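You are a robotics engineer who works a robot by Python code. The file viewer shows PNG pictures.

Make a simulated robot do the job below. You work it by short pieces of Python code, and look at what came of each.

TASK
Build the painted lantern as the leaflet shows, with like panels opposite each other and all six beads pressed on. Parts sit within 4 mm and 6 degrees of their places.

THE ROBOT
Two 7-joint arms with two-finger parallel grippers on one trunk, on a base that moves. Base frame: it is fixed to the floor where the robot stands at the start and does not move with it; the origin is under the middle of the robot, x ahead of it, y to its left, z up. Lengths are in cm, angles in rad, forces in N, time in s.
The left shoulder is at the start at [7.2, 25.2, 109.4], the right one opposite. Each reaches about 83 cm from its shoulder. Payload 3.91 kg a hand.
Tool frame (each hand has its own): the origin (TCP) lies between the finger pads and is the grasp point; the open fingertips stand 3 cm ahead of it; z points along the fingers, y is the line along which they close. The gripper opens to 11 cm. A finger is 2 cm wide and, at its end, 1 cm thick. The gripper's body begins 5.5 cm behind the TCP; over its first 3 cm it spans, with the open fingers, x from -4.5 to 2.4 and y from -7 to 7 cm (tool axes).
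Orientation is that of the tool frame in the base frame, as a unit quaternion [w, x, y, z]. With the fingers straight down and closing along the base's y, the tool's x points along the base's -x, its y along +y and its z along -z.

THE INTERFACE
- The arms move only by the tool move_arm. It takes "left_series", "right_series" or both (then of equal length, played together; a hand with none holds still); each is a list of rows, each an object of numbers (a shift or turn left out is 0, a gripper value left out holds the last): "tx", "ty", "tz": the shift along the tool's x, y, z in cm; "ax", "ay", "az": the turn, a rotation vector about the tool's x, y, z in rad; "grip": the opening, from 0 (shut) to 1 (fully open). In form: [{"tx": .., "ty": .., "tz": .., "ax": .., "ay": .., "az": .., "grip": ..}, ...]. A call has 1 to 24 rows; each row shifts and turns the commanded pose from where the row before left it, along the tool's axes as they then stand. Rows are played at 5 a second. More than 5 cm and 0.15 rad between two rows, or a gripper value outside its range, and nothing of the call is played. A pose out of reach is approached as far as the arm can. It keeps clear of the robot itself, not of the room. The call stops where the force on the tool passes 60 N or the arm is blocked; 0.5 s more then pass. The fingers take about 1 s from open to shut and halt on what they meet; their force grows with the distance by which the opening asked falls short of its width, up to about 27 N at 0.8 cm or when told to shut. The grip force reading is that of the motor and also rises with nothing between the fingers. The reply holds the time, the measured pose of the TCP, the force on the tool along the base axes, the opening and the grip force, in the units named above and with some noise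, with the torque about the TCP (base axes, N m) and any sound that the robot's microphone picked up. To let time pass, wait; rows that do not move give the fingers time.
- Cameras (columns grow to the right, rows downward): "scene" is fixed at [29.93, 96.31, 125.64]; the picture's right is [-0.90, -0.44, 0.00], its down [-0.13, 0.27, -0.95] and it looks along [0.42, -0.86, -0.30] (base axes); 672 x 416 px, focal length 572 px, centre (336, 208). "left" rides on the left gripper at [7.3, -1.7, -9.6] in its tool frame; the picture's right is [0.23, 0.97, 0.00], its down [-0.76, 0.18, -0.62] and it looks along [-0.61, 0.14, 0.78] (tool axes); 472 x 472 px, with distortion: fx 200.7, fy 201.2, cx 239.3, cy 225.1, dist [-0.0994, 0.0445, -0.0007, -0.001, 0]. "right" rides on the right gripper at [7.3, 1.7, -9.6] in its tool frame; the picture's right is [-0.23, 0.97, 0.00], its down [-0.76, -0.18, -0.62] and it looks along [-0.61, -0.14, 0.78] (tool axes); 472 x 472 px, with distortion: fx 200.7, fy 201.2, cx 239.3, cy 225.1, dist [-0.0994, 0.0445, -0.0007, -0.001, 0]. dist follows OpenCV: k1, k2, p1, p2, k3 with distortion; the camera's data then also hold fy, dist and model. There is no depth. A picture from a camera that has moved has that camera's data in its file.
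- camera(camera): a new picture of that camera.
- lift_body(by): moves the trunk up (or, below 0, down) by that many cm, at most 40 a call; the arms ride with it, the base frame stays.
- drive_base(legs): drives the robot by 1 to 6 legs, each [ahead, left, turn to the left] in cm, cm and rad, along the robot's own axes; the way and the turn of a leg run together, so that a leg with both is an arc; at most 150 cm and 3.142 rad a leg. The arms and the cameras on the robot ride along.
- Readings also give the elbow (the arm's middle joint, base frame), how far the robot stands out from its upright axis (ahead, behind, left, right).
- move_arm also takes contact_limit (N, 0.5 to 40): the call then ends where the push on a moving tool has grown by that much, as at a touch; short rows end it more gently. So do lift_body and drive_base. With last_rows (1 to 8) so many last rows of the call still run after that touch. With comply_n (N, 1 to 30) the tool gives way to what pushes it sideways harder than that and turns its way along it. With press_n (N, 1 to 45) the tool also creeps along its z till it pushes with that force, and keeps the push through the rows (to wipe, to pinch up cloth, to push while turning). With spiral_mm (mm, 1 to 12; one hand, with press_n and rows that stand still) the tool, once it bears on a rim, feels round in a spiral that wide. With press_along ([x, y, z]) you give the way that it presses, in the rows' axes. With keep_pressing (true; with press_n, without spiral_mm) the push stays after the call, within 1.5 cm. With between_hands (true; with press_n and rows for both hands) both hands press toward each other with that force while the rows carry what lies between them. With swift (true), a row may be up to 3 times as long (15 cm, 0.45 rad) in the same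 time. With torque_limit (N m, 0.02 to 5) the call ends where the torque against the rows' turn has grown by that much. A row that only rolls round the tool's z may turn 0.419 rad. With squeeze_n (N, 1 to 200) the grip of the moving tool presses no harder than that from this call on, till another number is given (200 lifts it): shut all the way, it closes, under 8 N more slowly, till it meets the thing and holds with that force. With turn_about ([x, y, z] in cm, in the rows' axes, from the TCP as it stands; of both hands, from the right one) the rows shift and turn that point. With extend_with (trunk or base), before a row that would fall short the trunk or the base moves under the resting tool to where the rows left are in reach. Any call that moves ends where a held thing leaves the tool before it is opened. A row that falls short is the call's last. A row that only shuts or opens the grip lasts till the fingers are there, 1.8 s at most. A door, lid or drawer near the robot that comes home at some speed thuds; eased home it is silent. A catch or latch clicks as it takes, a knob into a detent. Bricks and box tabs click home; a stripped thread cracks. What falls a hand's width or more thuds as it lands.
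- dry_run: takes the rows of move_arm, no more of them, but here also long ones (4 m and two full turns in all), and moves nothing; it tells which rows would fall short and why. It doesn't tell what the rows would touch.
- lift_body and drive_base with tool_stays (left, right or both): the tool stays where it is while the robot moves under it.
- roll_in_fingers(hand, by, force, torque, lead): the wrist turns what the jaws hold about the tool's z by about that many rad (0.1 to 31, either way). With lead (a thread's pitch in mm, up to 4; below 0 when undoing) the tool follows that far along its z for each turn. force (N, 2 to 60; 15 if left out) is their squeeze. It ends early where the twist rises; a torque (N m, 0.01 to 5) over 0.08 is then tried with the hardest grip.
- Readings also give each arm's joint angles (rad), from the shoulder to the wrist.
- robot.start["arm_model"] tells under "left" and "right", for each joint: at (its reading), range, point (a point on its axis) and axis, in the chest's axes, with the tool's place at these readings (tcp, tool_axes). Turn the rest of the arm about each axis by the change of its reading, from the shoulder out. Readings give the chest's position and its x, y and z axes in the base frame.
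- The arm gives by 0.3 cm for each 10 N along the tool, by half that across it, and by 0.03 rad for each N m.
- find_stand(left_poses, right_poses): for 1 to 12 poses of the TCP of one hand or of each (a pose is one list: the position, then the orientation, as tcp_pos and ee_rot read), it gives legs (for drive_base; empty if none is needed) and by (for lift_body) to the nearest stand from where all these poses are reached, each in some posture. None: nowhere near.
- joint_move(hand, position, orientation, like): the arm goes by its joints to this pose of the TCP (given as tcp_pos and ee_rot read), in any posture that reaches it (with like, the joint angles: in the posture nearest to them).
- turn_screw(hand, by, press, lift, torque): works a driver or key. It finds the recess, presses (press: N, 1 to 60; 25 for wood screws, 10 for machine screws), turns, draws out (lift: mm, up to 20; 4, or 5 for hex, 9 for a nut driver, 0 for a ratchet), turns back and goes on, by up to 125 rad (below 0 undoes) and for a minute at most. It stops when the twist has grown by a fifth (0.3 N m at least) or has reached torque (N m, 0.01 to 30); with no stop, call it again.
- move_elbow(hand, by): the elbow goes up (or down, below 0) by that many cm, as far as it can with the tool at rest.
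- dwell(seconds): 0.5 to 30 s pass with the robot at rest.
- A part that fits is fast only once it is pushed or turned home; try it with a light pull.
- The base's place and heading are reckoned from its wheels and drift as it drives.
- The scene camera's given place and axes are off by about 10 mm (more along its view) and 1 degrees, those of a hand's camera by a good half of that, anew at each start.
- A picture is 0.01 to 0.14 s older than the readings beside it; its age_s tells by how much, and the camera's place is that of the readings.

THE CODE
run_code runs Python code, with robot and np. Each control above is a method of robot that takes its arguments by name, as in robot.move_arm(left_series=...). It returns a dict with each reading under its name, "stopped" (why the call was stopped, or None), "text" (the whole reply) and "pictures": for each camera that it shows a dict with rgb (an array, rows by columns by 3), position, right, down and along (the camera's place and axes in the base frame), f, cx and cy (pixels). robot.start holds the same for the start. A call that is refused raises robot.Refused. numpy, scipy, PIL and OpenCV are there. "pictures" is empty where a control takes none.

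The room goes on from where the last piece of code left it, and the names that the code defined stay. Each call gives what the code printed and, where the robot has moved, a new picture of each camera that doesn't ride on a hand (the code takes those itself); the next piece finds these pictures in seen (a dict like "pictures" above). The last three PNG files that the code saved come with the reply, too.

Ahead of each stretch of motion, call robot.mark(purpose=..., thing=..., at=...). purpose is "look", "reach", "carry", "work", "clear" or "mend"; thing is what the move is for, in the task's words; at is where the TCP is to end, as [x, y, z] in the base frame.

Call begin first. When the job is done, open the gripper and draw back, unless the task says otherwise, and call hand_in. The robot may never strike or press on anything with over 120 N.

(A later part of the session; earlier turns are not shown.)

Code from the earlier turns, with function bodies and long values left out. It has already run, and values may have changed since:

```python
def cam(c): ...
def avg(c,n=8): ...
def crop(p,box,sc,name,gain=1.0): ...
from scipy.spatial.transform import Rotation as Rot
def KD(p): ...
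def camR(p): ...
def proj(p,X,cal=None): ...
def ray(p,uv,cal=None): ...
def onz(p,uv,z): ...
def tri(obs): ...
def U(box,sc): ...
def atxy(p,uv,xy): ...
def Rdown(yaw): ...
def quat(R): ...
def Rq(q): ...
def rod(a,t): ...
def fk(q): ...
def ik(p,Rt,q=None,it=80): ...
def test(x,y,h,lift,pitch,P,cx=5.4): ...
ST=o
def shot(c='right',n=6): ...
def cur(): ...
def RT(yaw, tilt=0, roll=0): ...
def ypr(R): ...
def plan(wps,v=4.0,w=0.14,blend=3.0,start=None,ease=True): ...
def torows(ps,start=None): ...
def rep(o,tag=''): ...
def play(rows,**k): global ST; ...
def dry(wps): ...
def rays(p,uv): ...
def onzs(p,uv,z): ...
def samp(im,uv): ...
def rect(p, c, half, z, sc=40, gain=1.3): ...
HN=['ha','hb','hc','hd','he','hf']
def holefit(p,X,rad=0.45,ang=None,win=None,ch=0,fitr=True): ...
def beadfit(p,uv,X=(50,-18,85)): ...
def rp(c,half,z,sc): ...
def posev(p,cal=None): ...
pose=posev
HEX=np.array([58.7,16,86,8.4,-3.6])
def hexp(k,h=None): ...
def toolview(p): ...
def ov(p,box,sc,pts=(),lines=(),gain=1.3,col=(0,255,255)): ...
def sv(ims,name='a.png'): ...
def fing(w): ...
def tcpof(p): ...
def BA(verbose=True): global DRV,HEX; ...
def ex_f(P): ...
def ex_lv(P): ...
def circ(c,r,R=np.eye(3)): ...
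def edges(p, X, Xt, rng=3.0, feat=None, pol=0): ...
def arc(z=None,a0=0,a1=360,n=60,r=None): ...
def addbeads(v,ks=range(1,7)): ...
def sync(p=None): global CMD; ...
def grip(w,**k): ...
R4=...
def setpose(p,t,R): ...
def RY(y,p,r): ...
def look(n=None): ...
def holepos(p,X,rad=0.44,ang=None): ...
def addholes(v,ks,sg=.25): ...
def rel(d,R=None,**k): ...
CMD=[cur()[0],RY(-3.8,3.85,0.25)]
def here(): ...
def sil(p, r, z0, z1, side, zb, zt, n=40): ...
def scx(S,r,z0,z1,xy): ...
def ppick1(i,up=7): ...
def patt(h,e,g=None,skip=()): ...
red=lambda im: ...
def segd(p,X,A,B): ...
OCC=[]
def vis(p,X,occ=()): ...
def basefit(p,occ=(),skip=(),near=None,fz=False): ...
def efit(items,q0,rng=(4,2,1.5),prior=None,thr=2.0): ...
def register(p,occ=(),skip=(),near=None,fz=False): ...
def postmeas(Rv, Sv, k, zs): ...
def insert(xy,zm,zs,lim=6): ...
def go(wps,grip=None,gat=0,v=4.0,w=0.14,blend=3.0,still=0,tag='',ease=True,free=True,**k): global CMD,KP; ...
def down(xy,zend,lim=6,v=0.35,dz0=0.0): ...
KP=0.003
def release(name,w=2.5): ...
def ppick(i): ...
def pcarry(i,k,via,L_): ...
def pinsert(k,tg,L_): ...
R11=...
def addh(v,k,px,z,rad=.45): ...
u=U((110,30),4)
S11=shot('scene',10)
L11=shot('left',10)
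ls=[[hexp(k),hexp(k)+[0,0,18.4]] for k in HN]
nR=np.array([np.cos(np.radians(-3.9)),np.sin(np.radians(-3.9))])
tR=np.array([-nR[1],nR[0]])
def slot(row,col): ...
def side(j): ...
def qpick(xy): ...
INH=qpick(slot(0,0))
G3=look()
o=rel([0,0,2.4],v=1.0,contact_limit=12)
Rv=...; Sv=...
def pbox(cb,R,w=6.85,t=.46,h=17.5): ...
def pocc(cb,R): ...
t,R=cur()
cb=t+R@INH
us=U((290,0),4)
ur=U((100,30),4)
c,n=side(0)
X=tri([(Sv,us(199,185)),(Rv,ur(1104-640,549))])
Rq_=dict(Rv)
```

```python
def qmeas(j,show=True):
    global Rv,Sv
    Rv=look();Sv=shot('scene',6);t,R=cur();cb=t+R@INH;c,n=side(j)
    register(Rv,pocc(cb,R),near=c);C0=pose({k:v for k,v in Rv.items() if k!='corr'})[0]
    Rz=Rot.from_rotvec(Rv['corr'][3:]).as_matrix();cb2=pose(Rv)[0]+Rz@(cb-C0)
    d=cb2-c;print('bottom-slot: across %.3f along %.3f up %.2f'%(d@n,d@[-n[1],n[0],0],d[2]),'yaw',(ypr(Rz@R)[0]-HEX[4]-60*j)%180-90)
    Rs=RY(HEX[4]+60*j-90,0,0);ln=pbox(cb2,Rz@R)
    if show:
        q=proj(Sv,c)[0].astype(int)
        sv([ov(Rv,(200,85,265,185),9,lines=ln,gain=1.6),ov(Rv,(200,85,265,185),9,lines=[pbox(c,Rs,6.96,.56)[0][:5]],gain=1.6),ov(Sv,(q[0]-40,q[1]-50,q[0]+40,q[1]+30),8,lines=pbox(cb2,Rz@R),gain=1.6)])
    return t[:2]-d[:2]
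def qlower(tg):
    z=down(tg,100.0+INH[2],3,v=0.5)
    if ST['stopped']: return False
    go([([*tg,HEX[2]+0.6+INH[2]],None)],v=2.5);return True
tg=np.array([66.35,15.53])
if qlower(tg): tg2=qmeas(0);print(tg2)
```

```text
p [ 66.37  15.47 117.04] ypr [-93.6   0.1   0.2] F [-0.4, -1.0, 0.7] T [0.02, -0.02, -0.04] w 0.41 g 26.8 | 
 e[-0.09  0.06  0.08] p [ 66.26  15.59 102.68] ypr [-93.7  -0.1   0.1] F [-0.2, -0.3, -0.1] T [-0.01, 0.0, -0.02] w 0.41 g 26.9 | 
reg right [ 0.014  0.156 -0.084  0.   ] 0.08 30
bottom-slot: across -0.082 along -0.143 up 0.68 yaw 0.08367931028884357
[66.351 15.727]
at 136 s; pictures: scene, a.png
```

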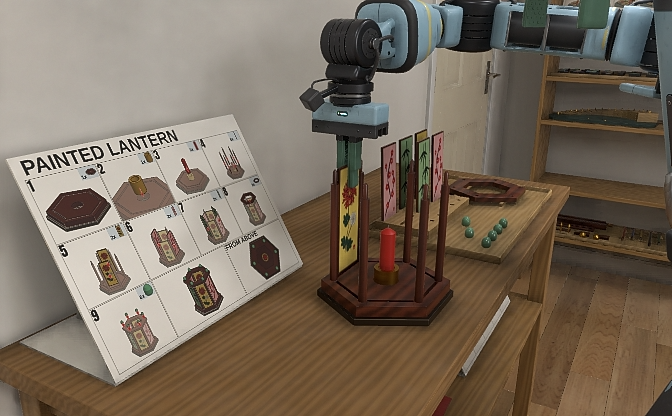

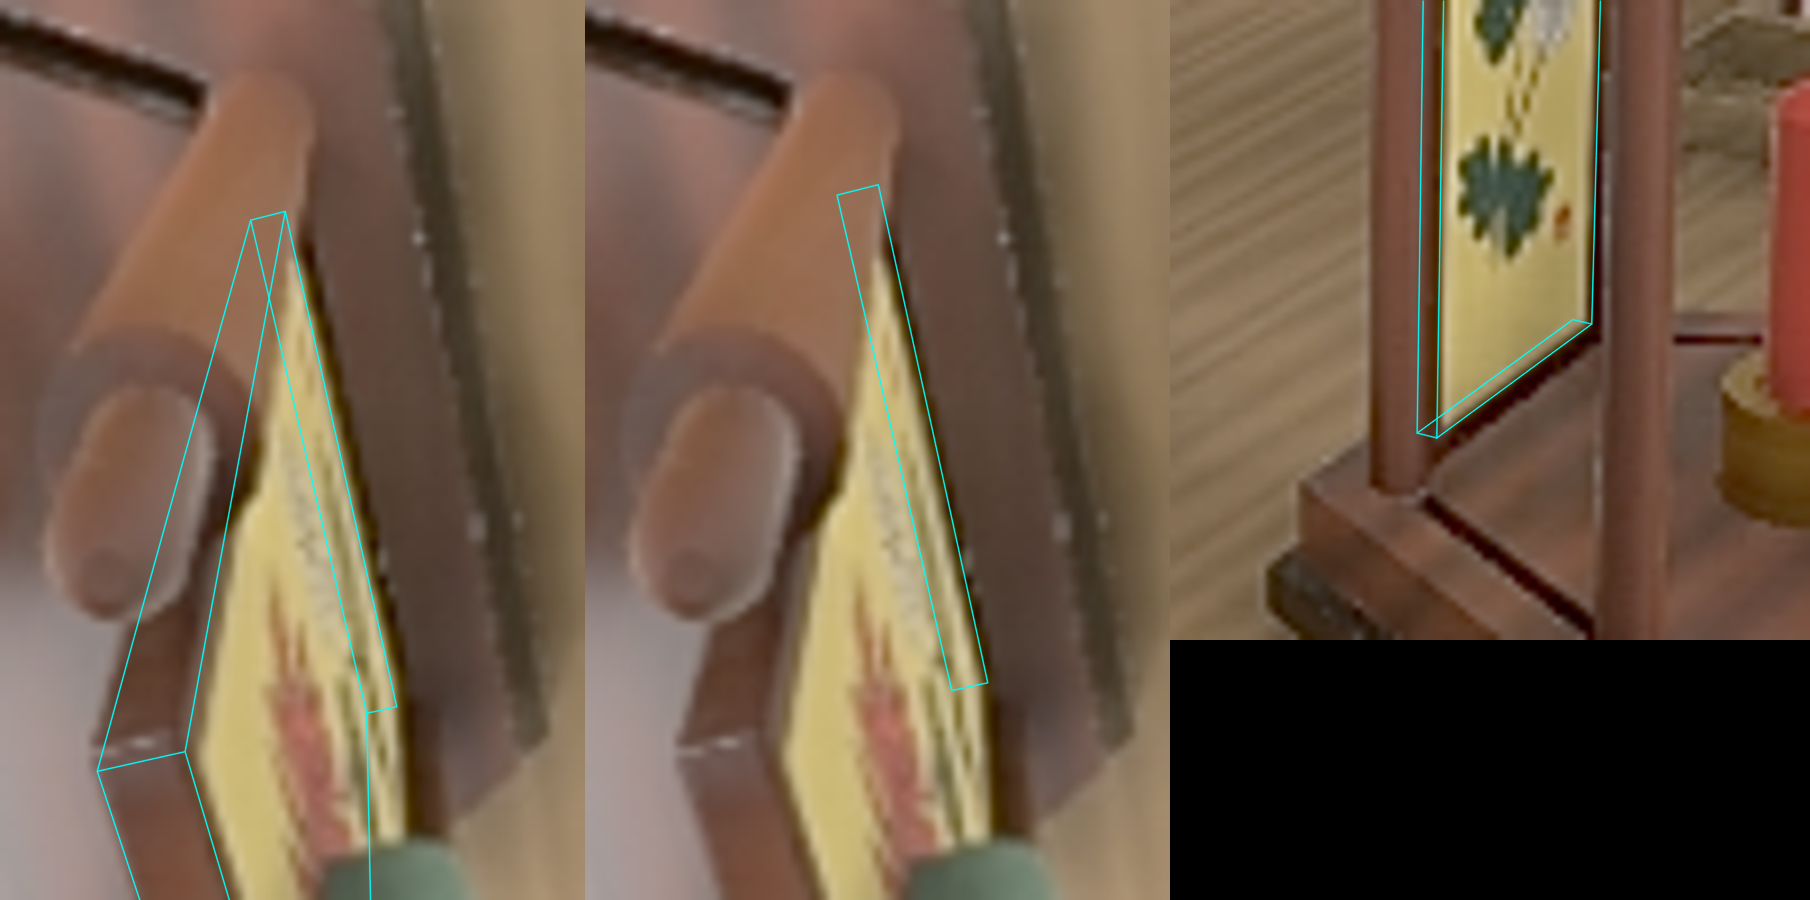

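```python
z=down(np.array([66.37,15.55]),HEX[2]-1.8+INH[2]-0.6,6)
print('depth',HEX[2]+INH[2]-z);tg2=qmeas(0);print(tg2)
```

```text
p [ 66.27  15.55 102.04] ypr [-93.7  -0.2   0. ] F [0.4, 0.7, -0.4] T [0.01, -0.08, -0.03] w 0.41 g 26.8 | stopped in row 5 (right hand): the force on the tool changed by as much as was asked; the commanded pose now lies on the row's line, as far along as the tool got
depth -0.04409065889745989
reg right [-0.035  0.105 -0.17   0.   ] 0.06 32
bottom-slot: across 0.001 along -0.092 up 0.04 yaw 0.16972315080400335
[66.275 15.641]
at 138 s; pictures: scene, a.png
```

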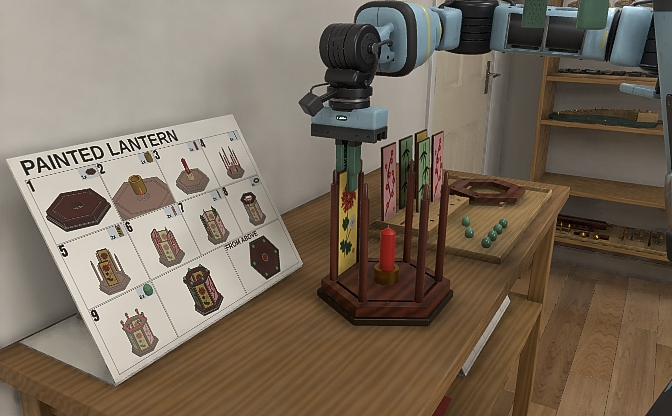

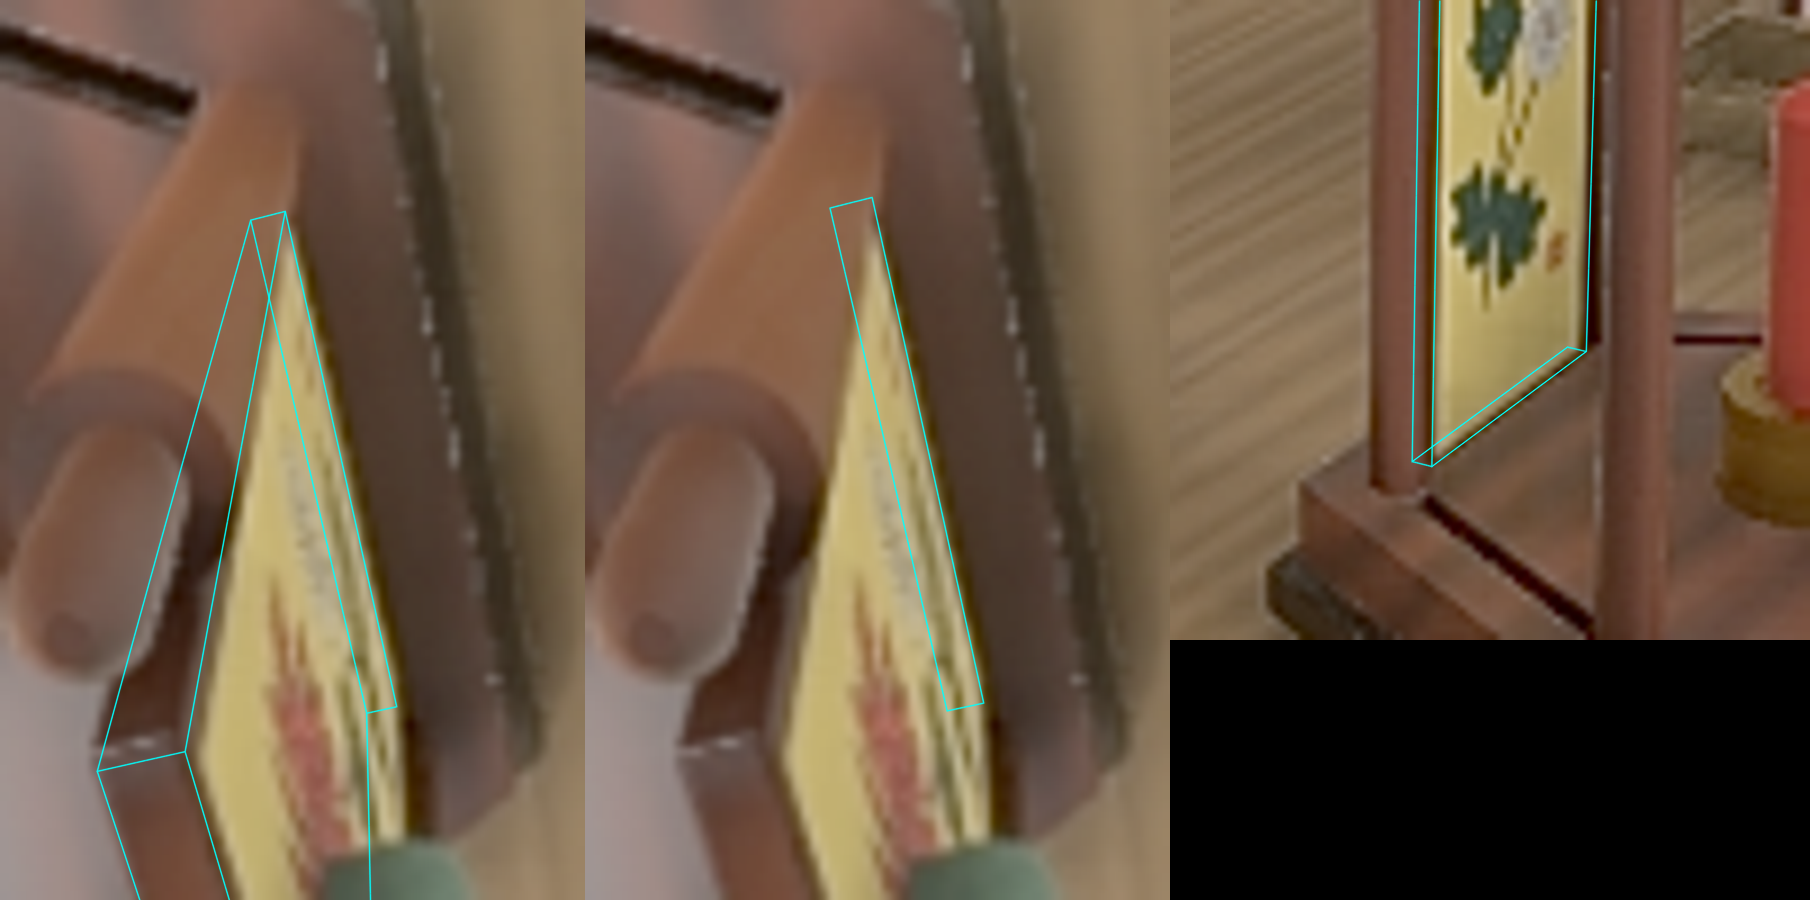

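```python
robot.mark(purpose='work',thing='yellow panel 1',at=[66.33,15.58,100.2])
o=play([{'tz':0.},{'tz':0.}],press_n=6,spiral_mm=4);rep(o);print(o['t'])
z=cur()[0][2];print('depth',HEX[2]+INH[2]-z);tg2=qmeas(0);print(tg2)
```

```text
p [ 66.47  15.62 100.33] ypr [-93.8  -0.1   0.2] F [0.3, -0.5, 0.5] T [-0.03, 0.01, -0.01] w 0.41 g 27.0 | the right tool went since the first touch: [0.12, -0.06, -1.72] / stopped in row 2 (right hand): it sank and bears again, or is held from two sides; the commanded pose is now the measured one
142.6
depth 1.665909341102548
reg right [ 0.105  0.137 -0.057  0.   ] 0.08 31
bottom-slot: across -0.015 along -0.091 up -1.67 yaw -0.02741051807221595
[66.491 15.71 ]
at 143 s; pictures: scene, a.png
```

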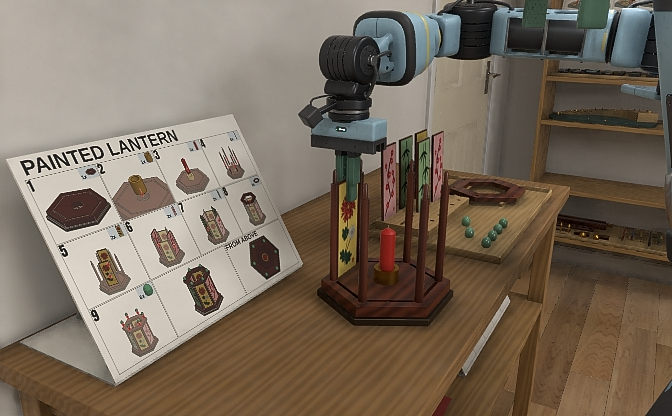

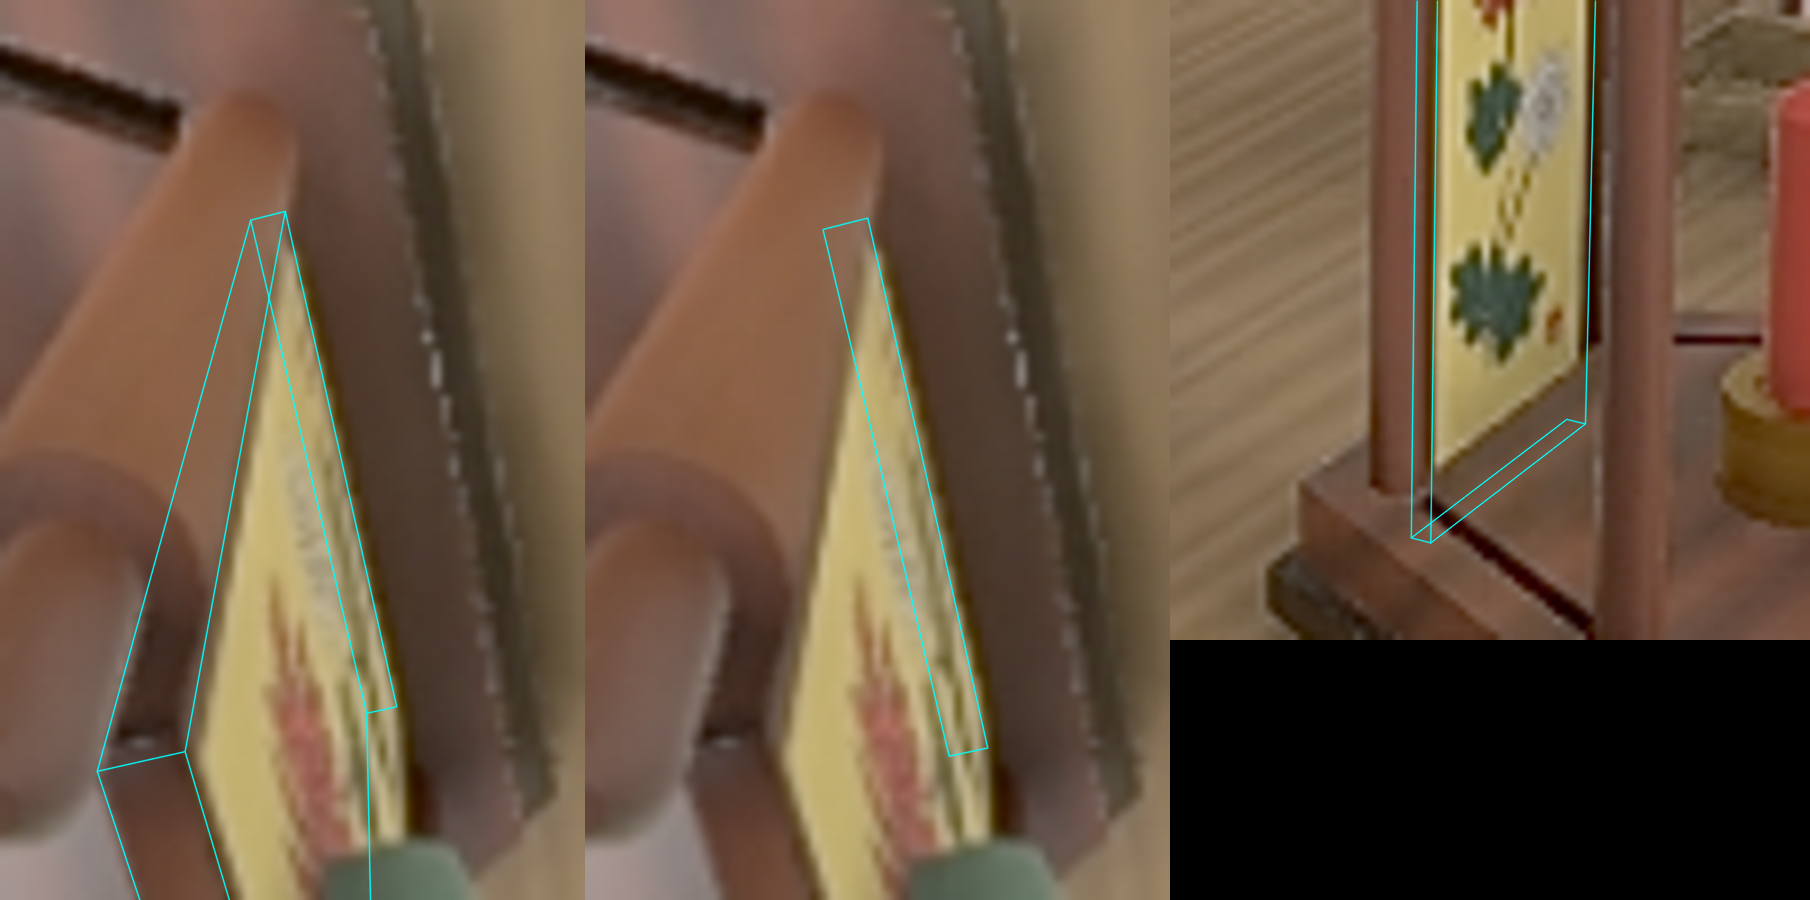

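```python
def resync():
    global CMD,KP
    CMD=list(cur());KP=0.002
def qfetch(name,row,col,j,yaw,straight):
    global INH,Rv,Sv
    xy=slot(row,col);robot.mark(purpose='reach',thing=name,at=[*map(float,xy),99.5]);p=CMD[0]
    go([([p[0],p[1],108.5],None),([*(xy+nR*.8),108.5],RY(-93.9,0,0)),([*(xy+nR*.8),104.3],None)],blend=2)
    Rv=look();Rp=RY(-93.9,0,0)@Rot.from_euler('x',3.4,degrees=True).as_matrix()
    sv(ov(Rv,(190,80,310,250),6,lines=pbox(np.r_[xy-.1*nR,82.55],Rp)),'b.png')
def qcarry(name,row,col,j,yaw,straight):
    global INH,Rv,Sv
    xy=slot(row,col)
    go([([*(xy+nR*.8),99.5],None)],v=2.5)
    ps=plan([([*xy,99.5],None)],v=.45,ease=False);o=play(torows(ps)+[{'grip':0.}]);CMD[0]=ps[-1][0];rep(o,'grip')
    assert 0.2<o['right_gripper_width']<0.7
    t,R=cur();INH=R.T@(np.r_[xy,82.55]-t);INH[1]=0
    c,n=side(j);robot.mark(purpose='carry',thing=name,at=[c[0],c[1],100.2]);p=CMD[0];Rt=RY(yaw,0,0)
    if straight: w=[([p[0],p[1],120.5],None),([c[0],c[1],122.5],Rt)]
    else: w=[([p[0],p[1],107],None),([.5*p[0]+.5*c[0],0,121.8],RY((yaw-93.9)/2,0,0)),([c[0],c[1],122.2],Rt)]
    o=go(w+[([c[0],c[1],120.6],None)],blend=2);assert not o['stopped']
    return qabove(j)
def qabove(j):
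    global INH,Rv,Sv
    c,n=side(j);Rv=look();Sv=shot('scene',6);t,R=cur();cb=t+R@INH
    q=proj(Sv,cb)[0].astype(int)
    sv([ov(Rv,(195,70,265,190),9,lines=pbox(cb,R),gain=1.6),ov(Sv,(q[0]-40,max(0,q[1]-135),q[0]+40,q[1]+25),7,lines=pbox(cb,R))],'c.png')
    register(Rv,pocc(cb,R));d=cb+Rv['corr'][:3]-c;print('INH',INH,'off',d)
    return t[:2]-d[:2]
resync();release('yellow panel 1',1.9);c,n=side(0);OCC+=pocc(c-[0,0,1.7],RY(HEX[4]-90,0,0))
A=('yellow panel 2',1,2,3,HEX[4]-90,True)
qfetch(*A)
```

```text
grip p [ 66.46  15.62 100.35] ypr [-93.7  -0.1   0.2] F [0.7, 1.0, -0.6] T [0.02, -0.01, 0.04] w 1.92 g 0.1 | 
 e[-0.09 -0.18 -0.22] p [ 69.93 -34.62 104.08] ypr [-93.8   0.1  -0.1] F [0.1, -0.3, -0.5] T [-0.03, -0.02, 0.0] w 1.92 g 0.0 |
at 147 s; pictures: scene, b.png
```

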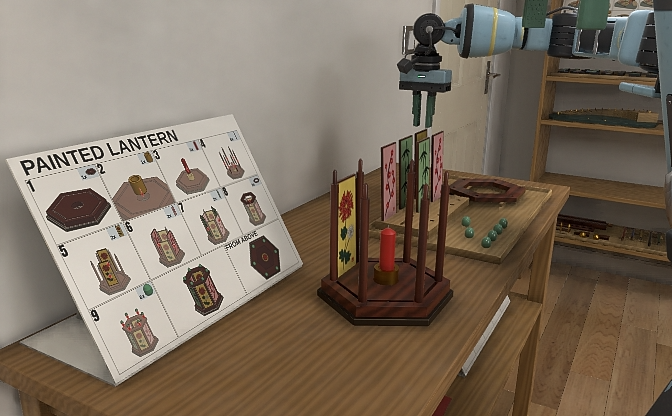

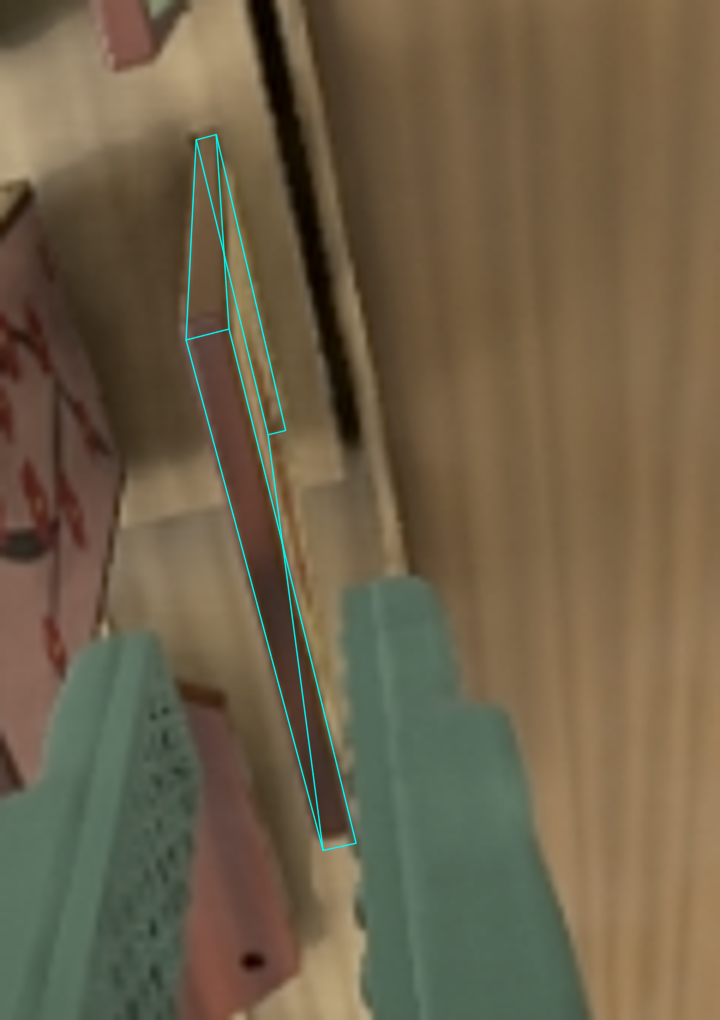

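```python
def slot(row,col): return np.array([66.27,-15.52])+nR*4.22*row-tR*9.24*col
tg=qcarry(*A);print(tg,side(3)[0])
```

```text
e[-0.22 -0.09  0.17] p [ 69.8  -34.39  99.67] ypr [-93.8   0.2  -0.1] F [-0.2, -0.6, -0.1] T [0.0, -0.02, 0.03] w 1.92 g 0.1 | 
grip p [ 69.36 -34.29  99.5 ] ypr [-93.8   0.2  -0.1] F [-0.4, 0.2, 0.4] T [0.02, 0.05, -0.01] w 0.39 g 27.1 | 
 e[-0.41  0.11  0.09] p [ 51.2   16.58 120.69] ypr [-93.9   0.1  -0.1] F [-0.3, 0.1, -0.1] T [0.0, 0.01, 0.01] w 0.38 g 27.0 | 
reg right [-0.047  0.078 -0.201  0.   ] 0.15 131
INH [ 0.108  0.    16.949] off [-0.355  0.098 18.864]
[51.555 16.482] [51.608 16.468 84.876]
at 155 s; pictures: scene, c.png
```

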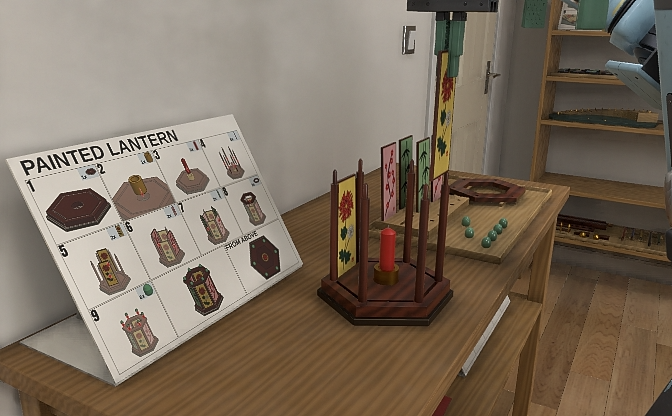

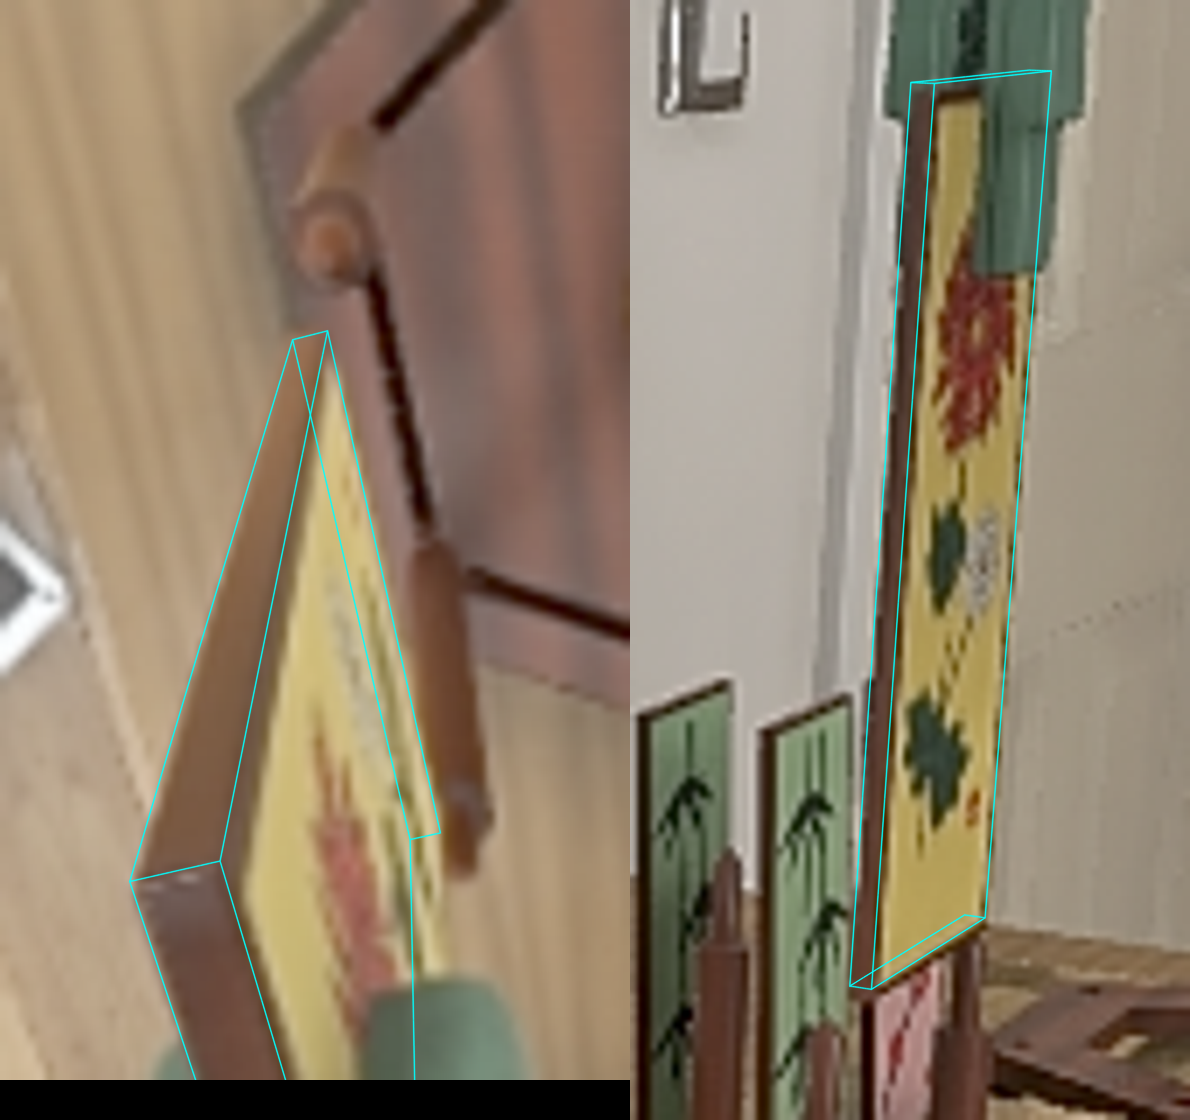

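```python
def qinsert(name,j,tg):
    if not qlower(tg): return False
    z=down(tg,HEX[2]-1.7+INH[2]-0.7,6)
    d=HEX[2]+INH[2]-z
    if d<0.4:
        robot.mark(purpose='work',thing=name,at=[*map(float,tg),100.2])
        o=play([{'tz':0.},{'tz':0.}],press_n=6,spiral_mm=4);rep(o,'spiral');resync()
        d=HEX[2]+INH[2]-cur()[0][2]
    print('depth',d,'t',ST['t']);qmeas(j);return d>1.5
INH[0]=.06
ok=qinsert(A[0],3,np.array([51.54,16.48]));print(ok)
```

```text
p [ 51.85  16.41 116.65] ypr [-93.8   0.1  -0.2] F [-0.3, 1.0, 0.4] T [-0.01, -0.04, 0.0] w 0.38 g 27.1 | 
 e[ 0.37 -0.05 -0.14] p [ 51.91  16.43 102.29] ypr [-93.8   0.1  -0.2] F [0.3, 0.1, -0.2] T [-0.01, 0.02, 0.0] w 0.38 g 27.1 | 
 p [ 51.73  16.45 102.04] ypr [-93.8   0.2  -0.1] F [0.1, 0.4, -0.9] T [0.02, 0.01, -0.01] w 0.38 g 27.1 | stopped in row 3 (right hand): the force on the tool changed by as much as was asked; the commanded pose now lies on the row's line, as far along as the tool got
spiral p [ 51.76  16.43 100.41] ypr [-93.8   0.2   0.3] F [0.5, -0.7, -0.1] T [-0.01, -0.01, -0.03] w 0.38 g 27.0 | the right tool went since the first touch: [0.08, -0.03, -1.72] / stopped in row 2 (right hand): it sank and bears again, or is held from two sides; the commanded pose is now the measured one
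depth 1.4154372225930416 t 164.3
reg right [-0.038 -0.038 -0.163 -0.   ] 0.09 59
bottom-slot: across -0.095 along -0.001 up -1.42 yaw 0.07973998190288967
False
at 164 s; pictures: scene, a.png
```

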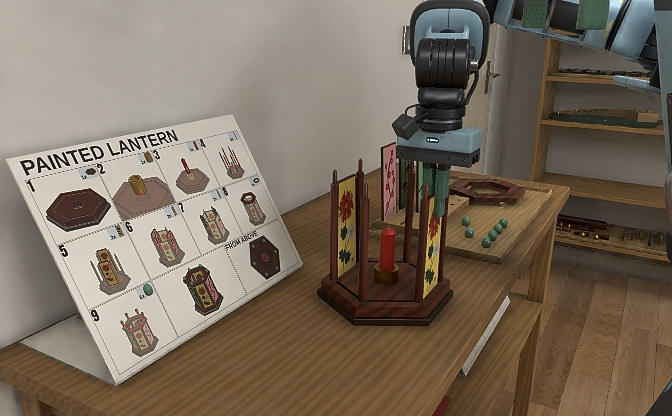

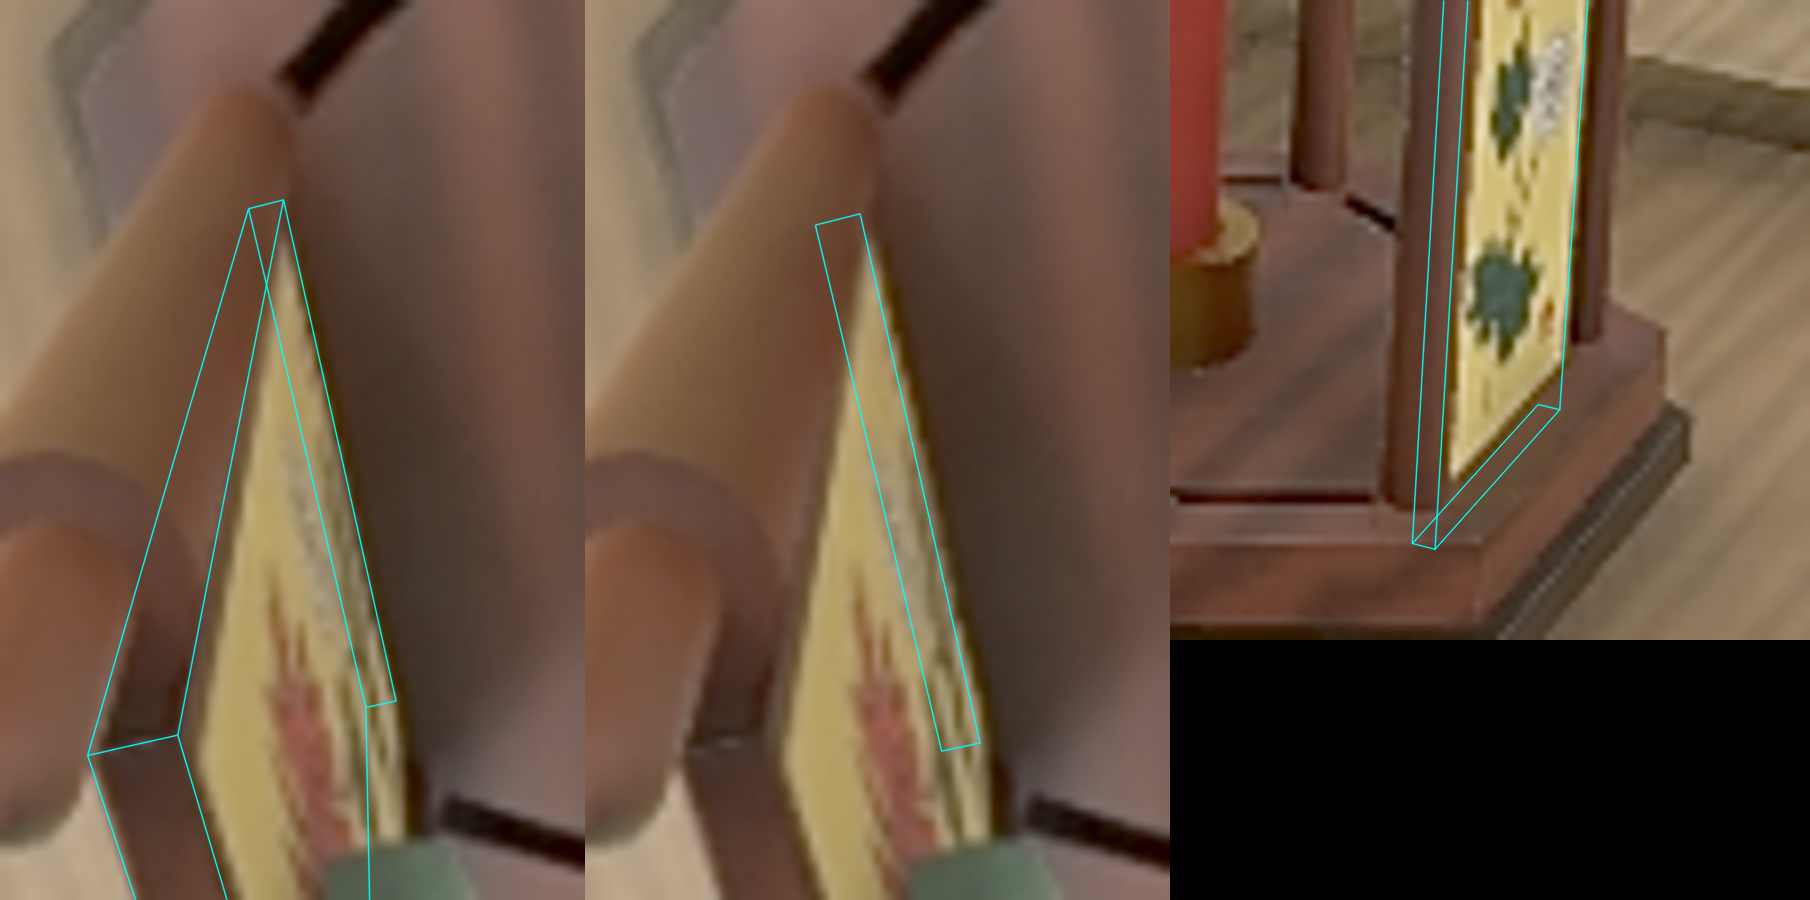

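```python
def qdone(name,j):
    global OCC
    release(name,1.9);c,n=side(j);OCC+=pocc(c-[0,0,1.7],RY(HEX[4]+60*j-90,0,0))
qdone(A[0],3)
A=('pink panel 1',1,0,1,HEX[4]-30,False)
qfetch(*A);tg=qcarry(*A);print(tg,side(1)[0],ST['right_joint angles'])
```

```text
grip p [ 51.75  16.43 100.42] ypr [-93.8   0.2   0.3] F [-0.7, 0.1, 0.5] T [-0.01, -0.01, 0.01] w 1.91 g 0.1 | 
 e[-0.07  0.21 -0.14] p [ 71.21 -15.65 104.16] ypr [-93.7   0.2  -0.2] F [-0.7, -0.3, 0.4] T [-0.01, -0.01, -0.01] w 1.91 g 0.0 | 
 e[-0.08 -0.16  0.11] p [ 71.2  -16.02  99.61] ypr [-93.7   0.1  -0.2] F [1.2, -0.2, -0.2] T [-0.01, 0.06, 0.0] w 1.91 g 0.2 | 
grip p [ 70.47 -15.85  99.54] ypr [-93.7   0.1  -0.1] F [-1.3, 0.0, 0.2] T [0.06, 0.05, 0.01] w 0.44 g 27.0 | 
 e[-0.06 -0.27 -0.02] p [ 62.97  21.84 120.58] ypr [-33.6   0.2  -0.2] F [0.0, -0.8, 0.0] T [0.0, 0.01, -0.01] w 0.44 g 26.7 | 
reg right [ 0.015 -0.153  0.215  0.   ] 0.12 98
INH [ 0.067  0.    16.99 ] off [-0.015 -0.062 18.714]
[62.985 21.902] [63.031 22.107 84.876] [2.295, 0.325, -1.817, 1.176, -1.15, 1.649, -1.248]
at 174 s; pictures: scene, b.png, c.png
```

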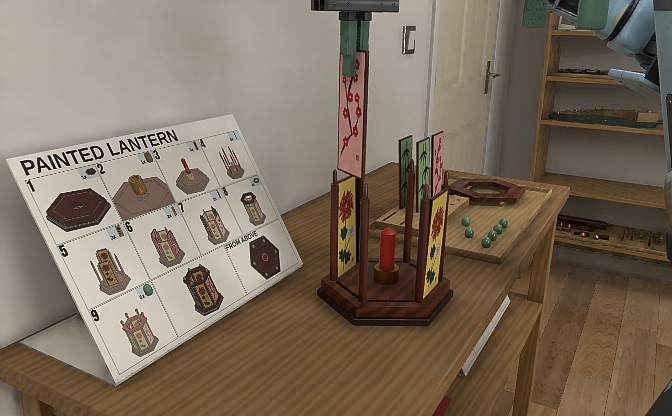

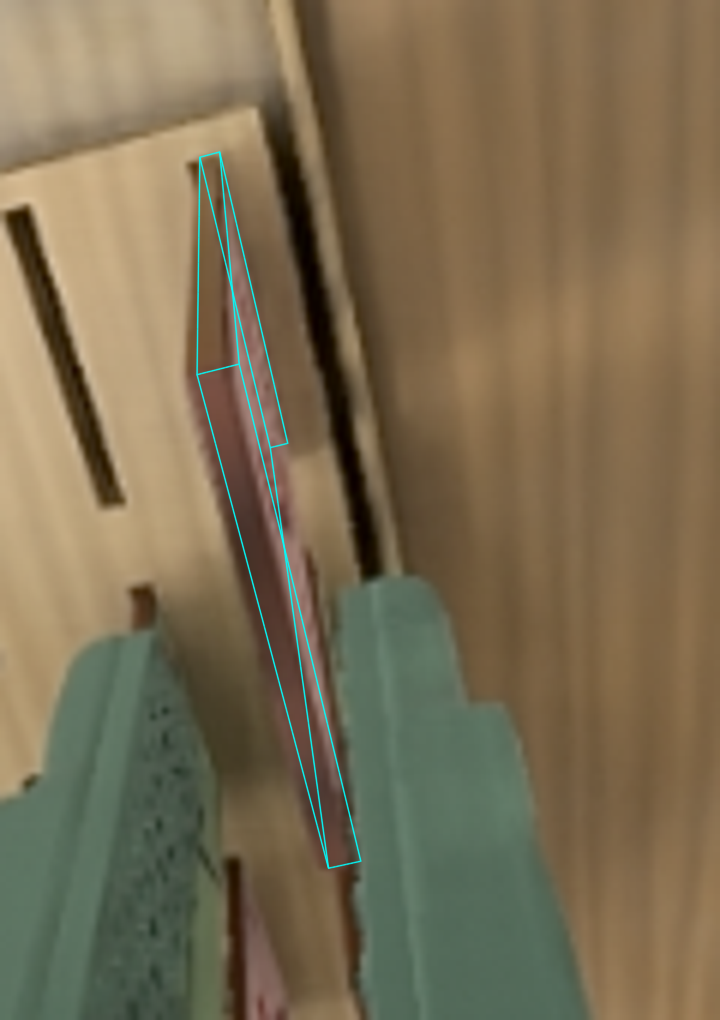

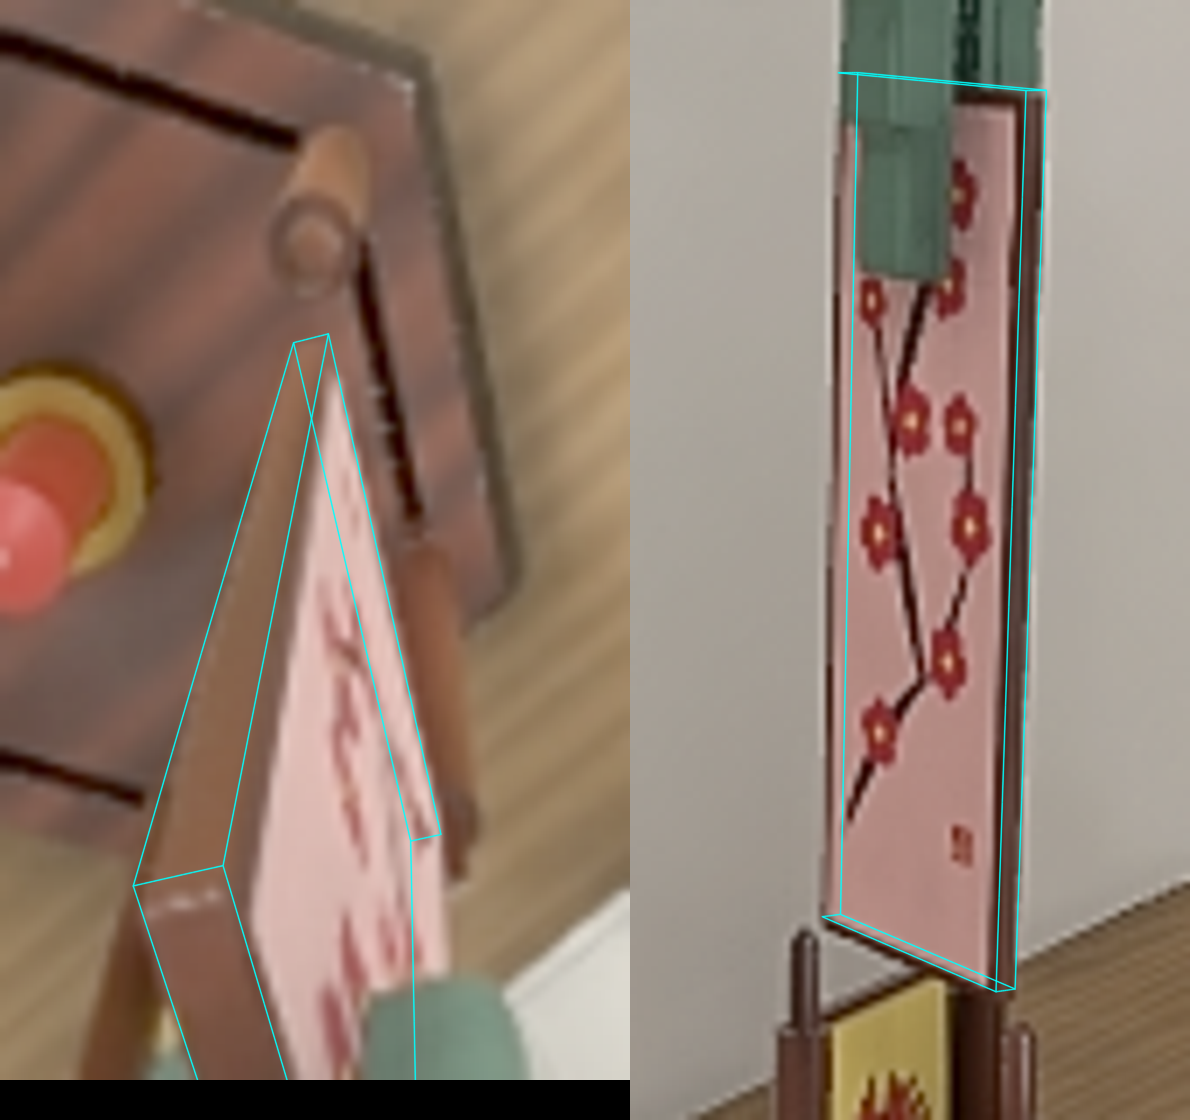

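```python
def qinsert(name,j,tg):
    if not qlower(tg): return False
    z=down(tg,HEX[2]-1.7+INH[2]-0.7,6)
    d=HEX[2]+INH[2]-z
    if d<0.4:
        robot.mark(purpose='work',thing=name,at=[*map(float,tg),100.2])
        o=play([{'tz':0.},{'tz':0.}],press_n=6,spiral_mm=4);rep(o,'spiral');resync()
        d=HEX[2]+INH[2]-cur()[0][2]
    print('depth',d,'t',ST['t']);qmeas(j);return d>1.38
INH[0]=-.07
ok=qinsert(A[0],1,np.array([62.88,22.04]));print(ok)
if ok:
    qdone(A[0],1)
    A=('pink panel 2',0,2,4,HEX[4]-30,True)
    qfetch(*A);tg=qcarry(*A);print(tg,side(4)[0],ST['right_joint angles'])
```

```text
p [ 62.94  22.13 116.72] ypr [-33.7   0.3  -0.1] F [0.3, 0.3, 0.0] T [0.04, 0.0, 0.01] w 0.44 g 27.5 | 
 e[ 0.1  0.2 -0.3] p [ 62.98  22.24 102.17] ypr [-33.7   0.3  -0.2] F [-0.4, -0.1, -0.9] T [0.01, 0.01, 0.02] w 0.44 g 26.9 | 
 p [ 62.96  22.06 102.03] ypr [-33.8   0.4  -0.2] F [1.6, -0.1, -1.0] T [-0.02, -0.08, 0.01] w 0.44 g 27.2 | stopped in row 4 (right hand): the force on the tool changed by as much as was asked; the commanded pose now lies on the row's line, as far along as the tool got
spiral p [ 63.02  22.04 100.21] ypr [-33.8  -0.1   0. ] F [0.4, 0.6, 0.0] T [0.02, -0.02, -0.02] w 0.44 g 26.8 | the right tool went since the first touch: [0.1, 0.05, -1.71] / stopped in row 2 (right hand): it sank and bears again, or is held from two sides; the commanded pose is now the measured one
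depth 1.6558944257346297 t 182.6
reg right [ 0.023 -0.072  0.016  0.   ] 0.08 30
bottom-slot: across -0.025 along -0.008 up -1.66 yaw -0.11578429778246857
True
grip p [ 63.01  22.03 100.22] ypr [-33.7  -0.1   0. ] F [1.2, 0.3, 0.1] T [0.01, 0.01, -0.04] w 1.9 g 0.0 | 
 e[0.2  0.08 0.  ] p [ 66.01 -33.93 104.3 ] ypr [-93.6  -0.2  -0.3] F [-0.8, -0.5, -0.1] T [0.02, -0.01, 0.02] w 1.9 g 0.1 | 
 e[ 0.02  0.1  -0.04] p [ 65.83 -33.91  99.46] ypr [-93.6  -0.2  -0.3] F [0.6, 0.0, -0.4] T [0.03, -0.01, 0.02] w 1.9 g 0.0 | 
grip p [ 65.09 -34.08  99.43] ypr [-93.7  -0.2  -0.2] F [-0.3, 0.2, 1.3] T [0.0, 0.07, -0.02] w 0.42 g 27.0 | 
 e[-0.06 -0.02 -0.04] p [ 54.8    9.85 120.56] ypr [-33.7   0.1  -0.1] F [-0.4, -0.7, 0.0] T [-0.03, 0.0, -0.02] w 0.41 g 27.1 | 
reg right [-0.041 -0.079 -0.135 -0.   ] 0.1 65
INH [ 0.068  0.    16.88 ] off [-0.036  0.096 18.804]
[54.836  9.754] [54.864  9.873 84.876] [-0.524, 2.471, 1.08, 1.833, -0.993, 1.475, -1.08]
at 195 s; pictures: scene, a.png, b.png, c.png
```

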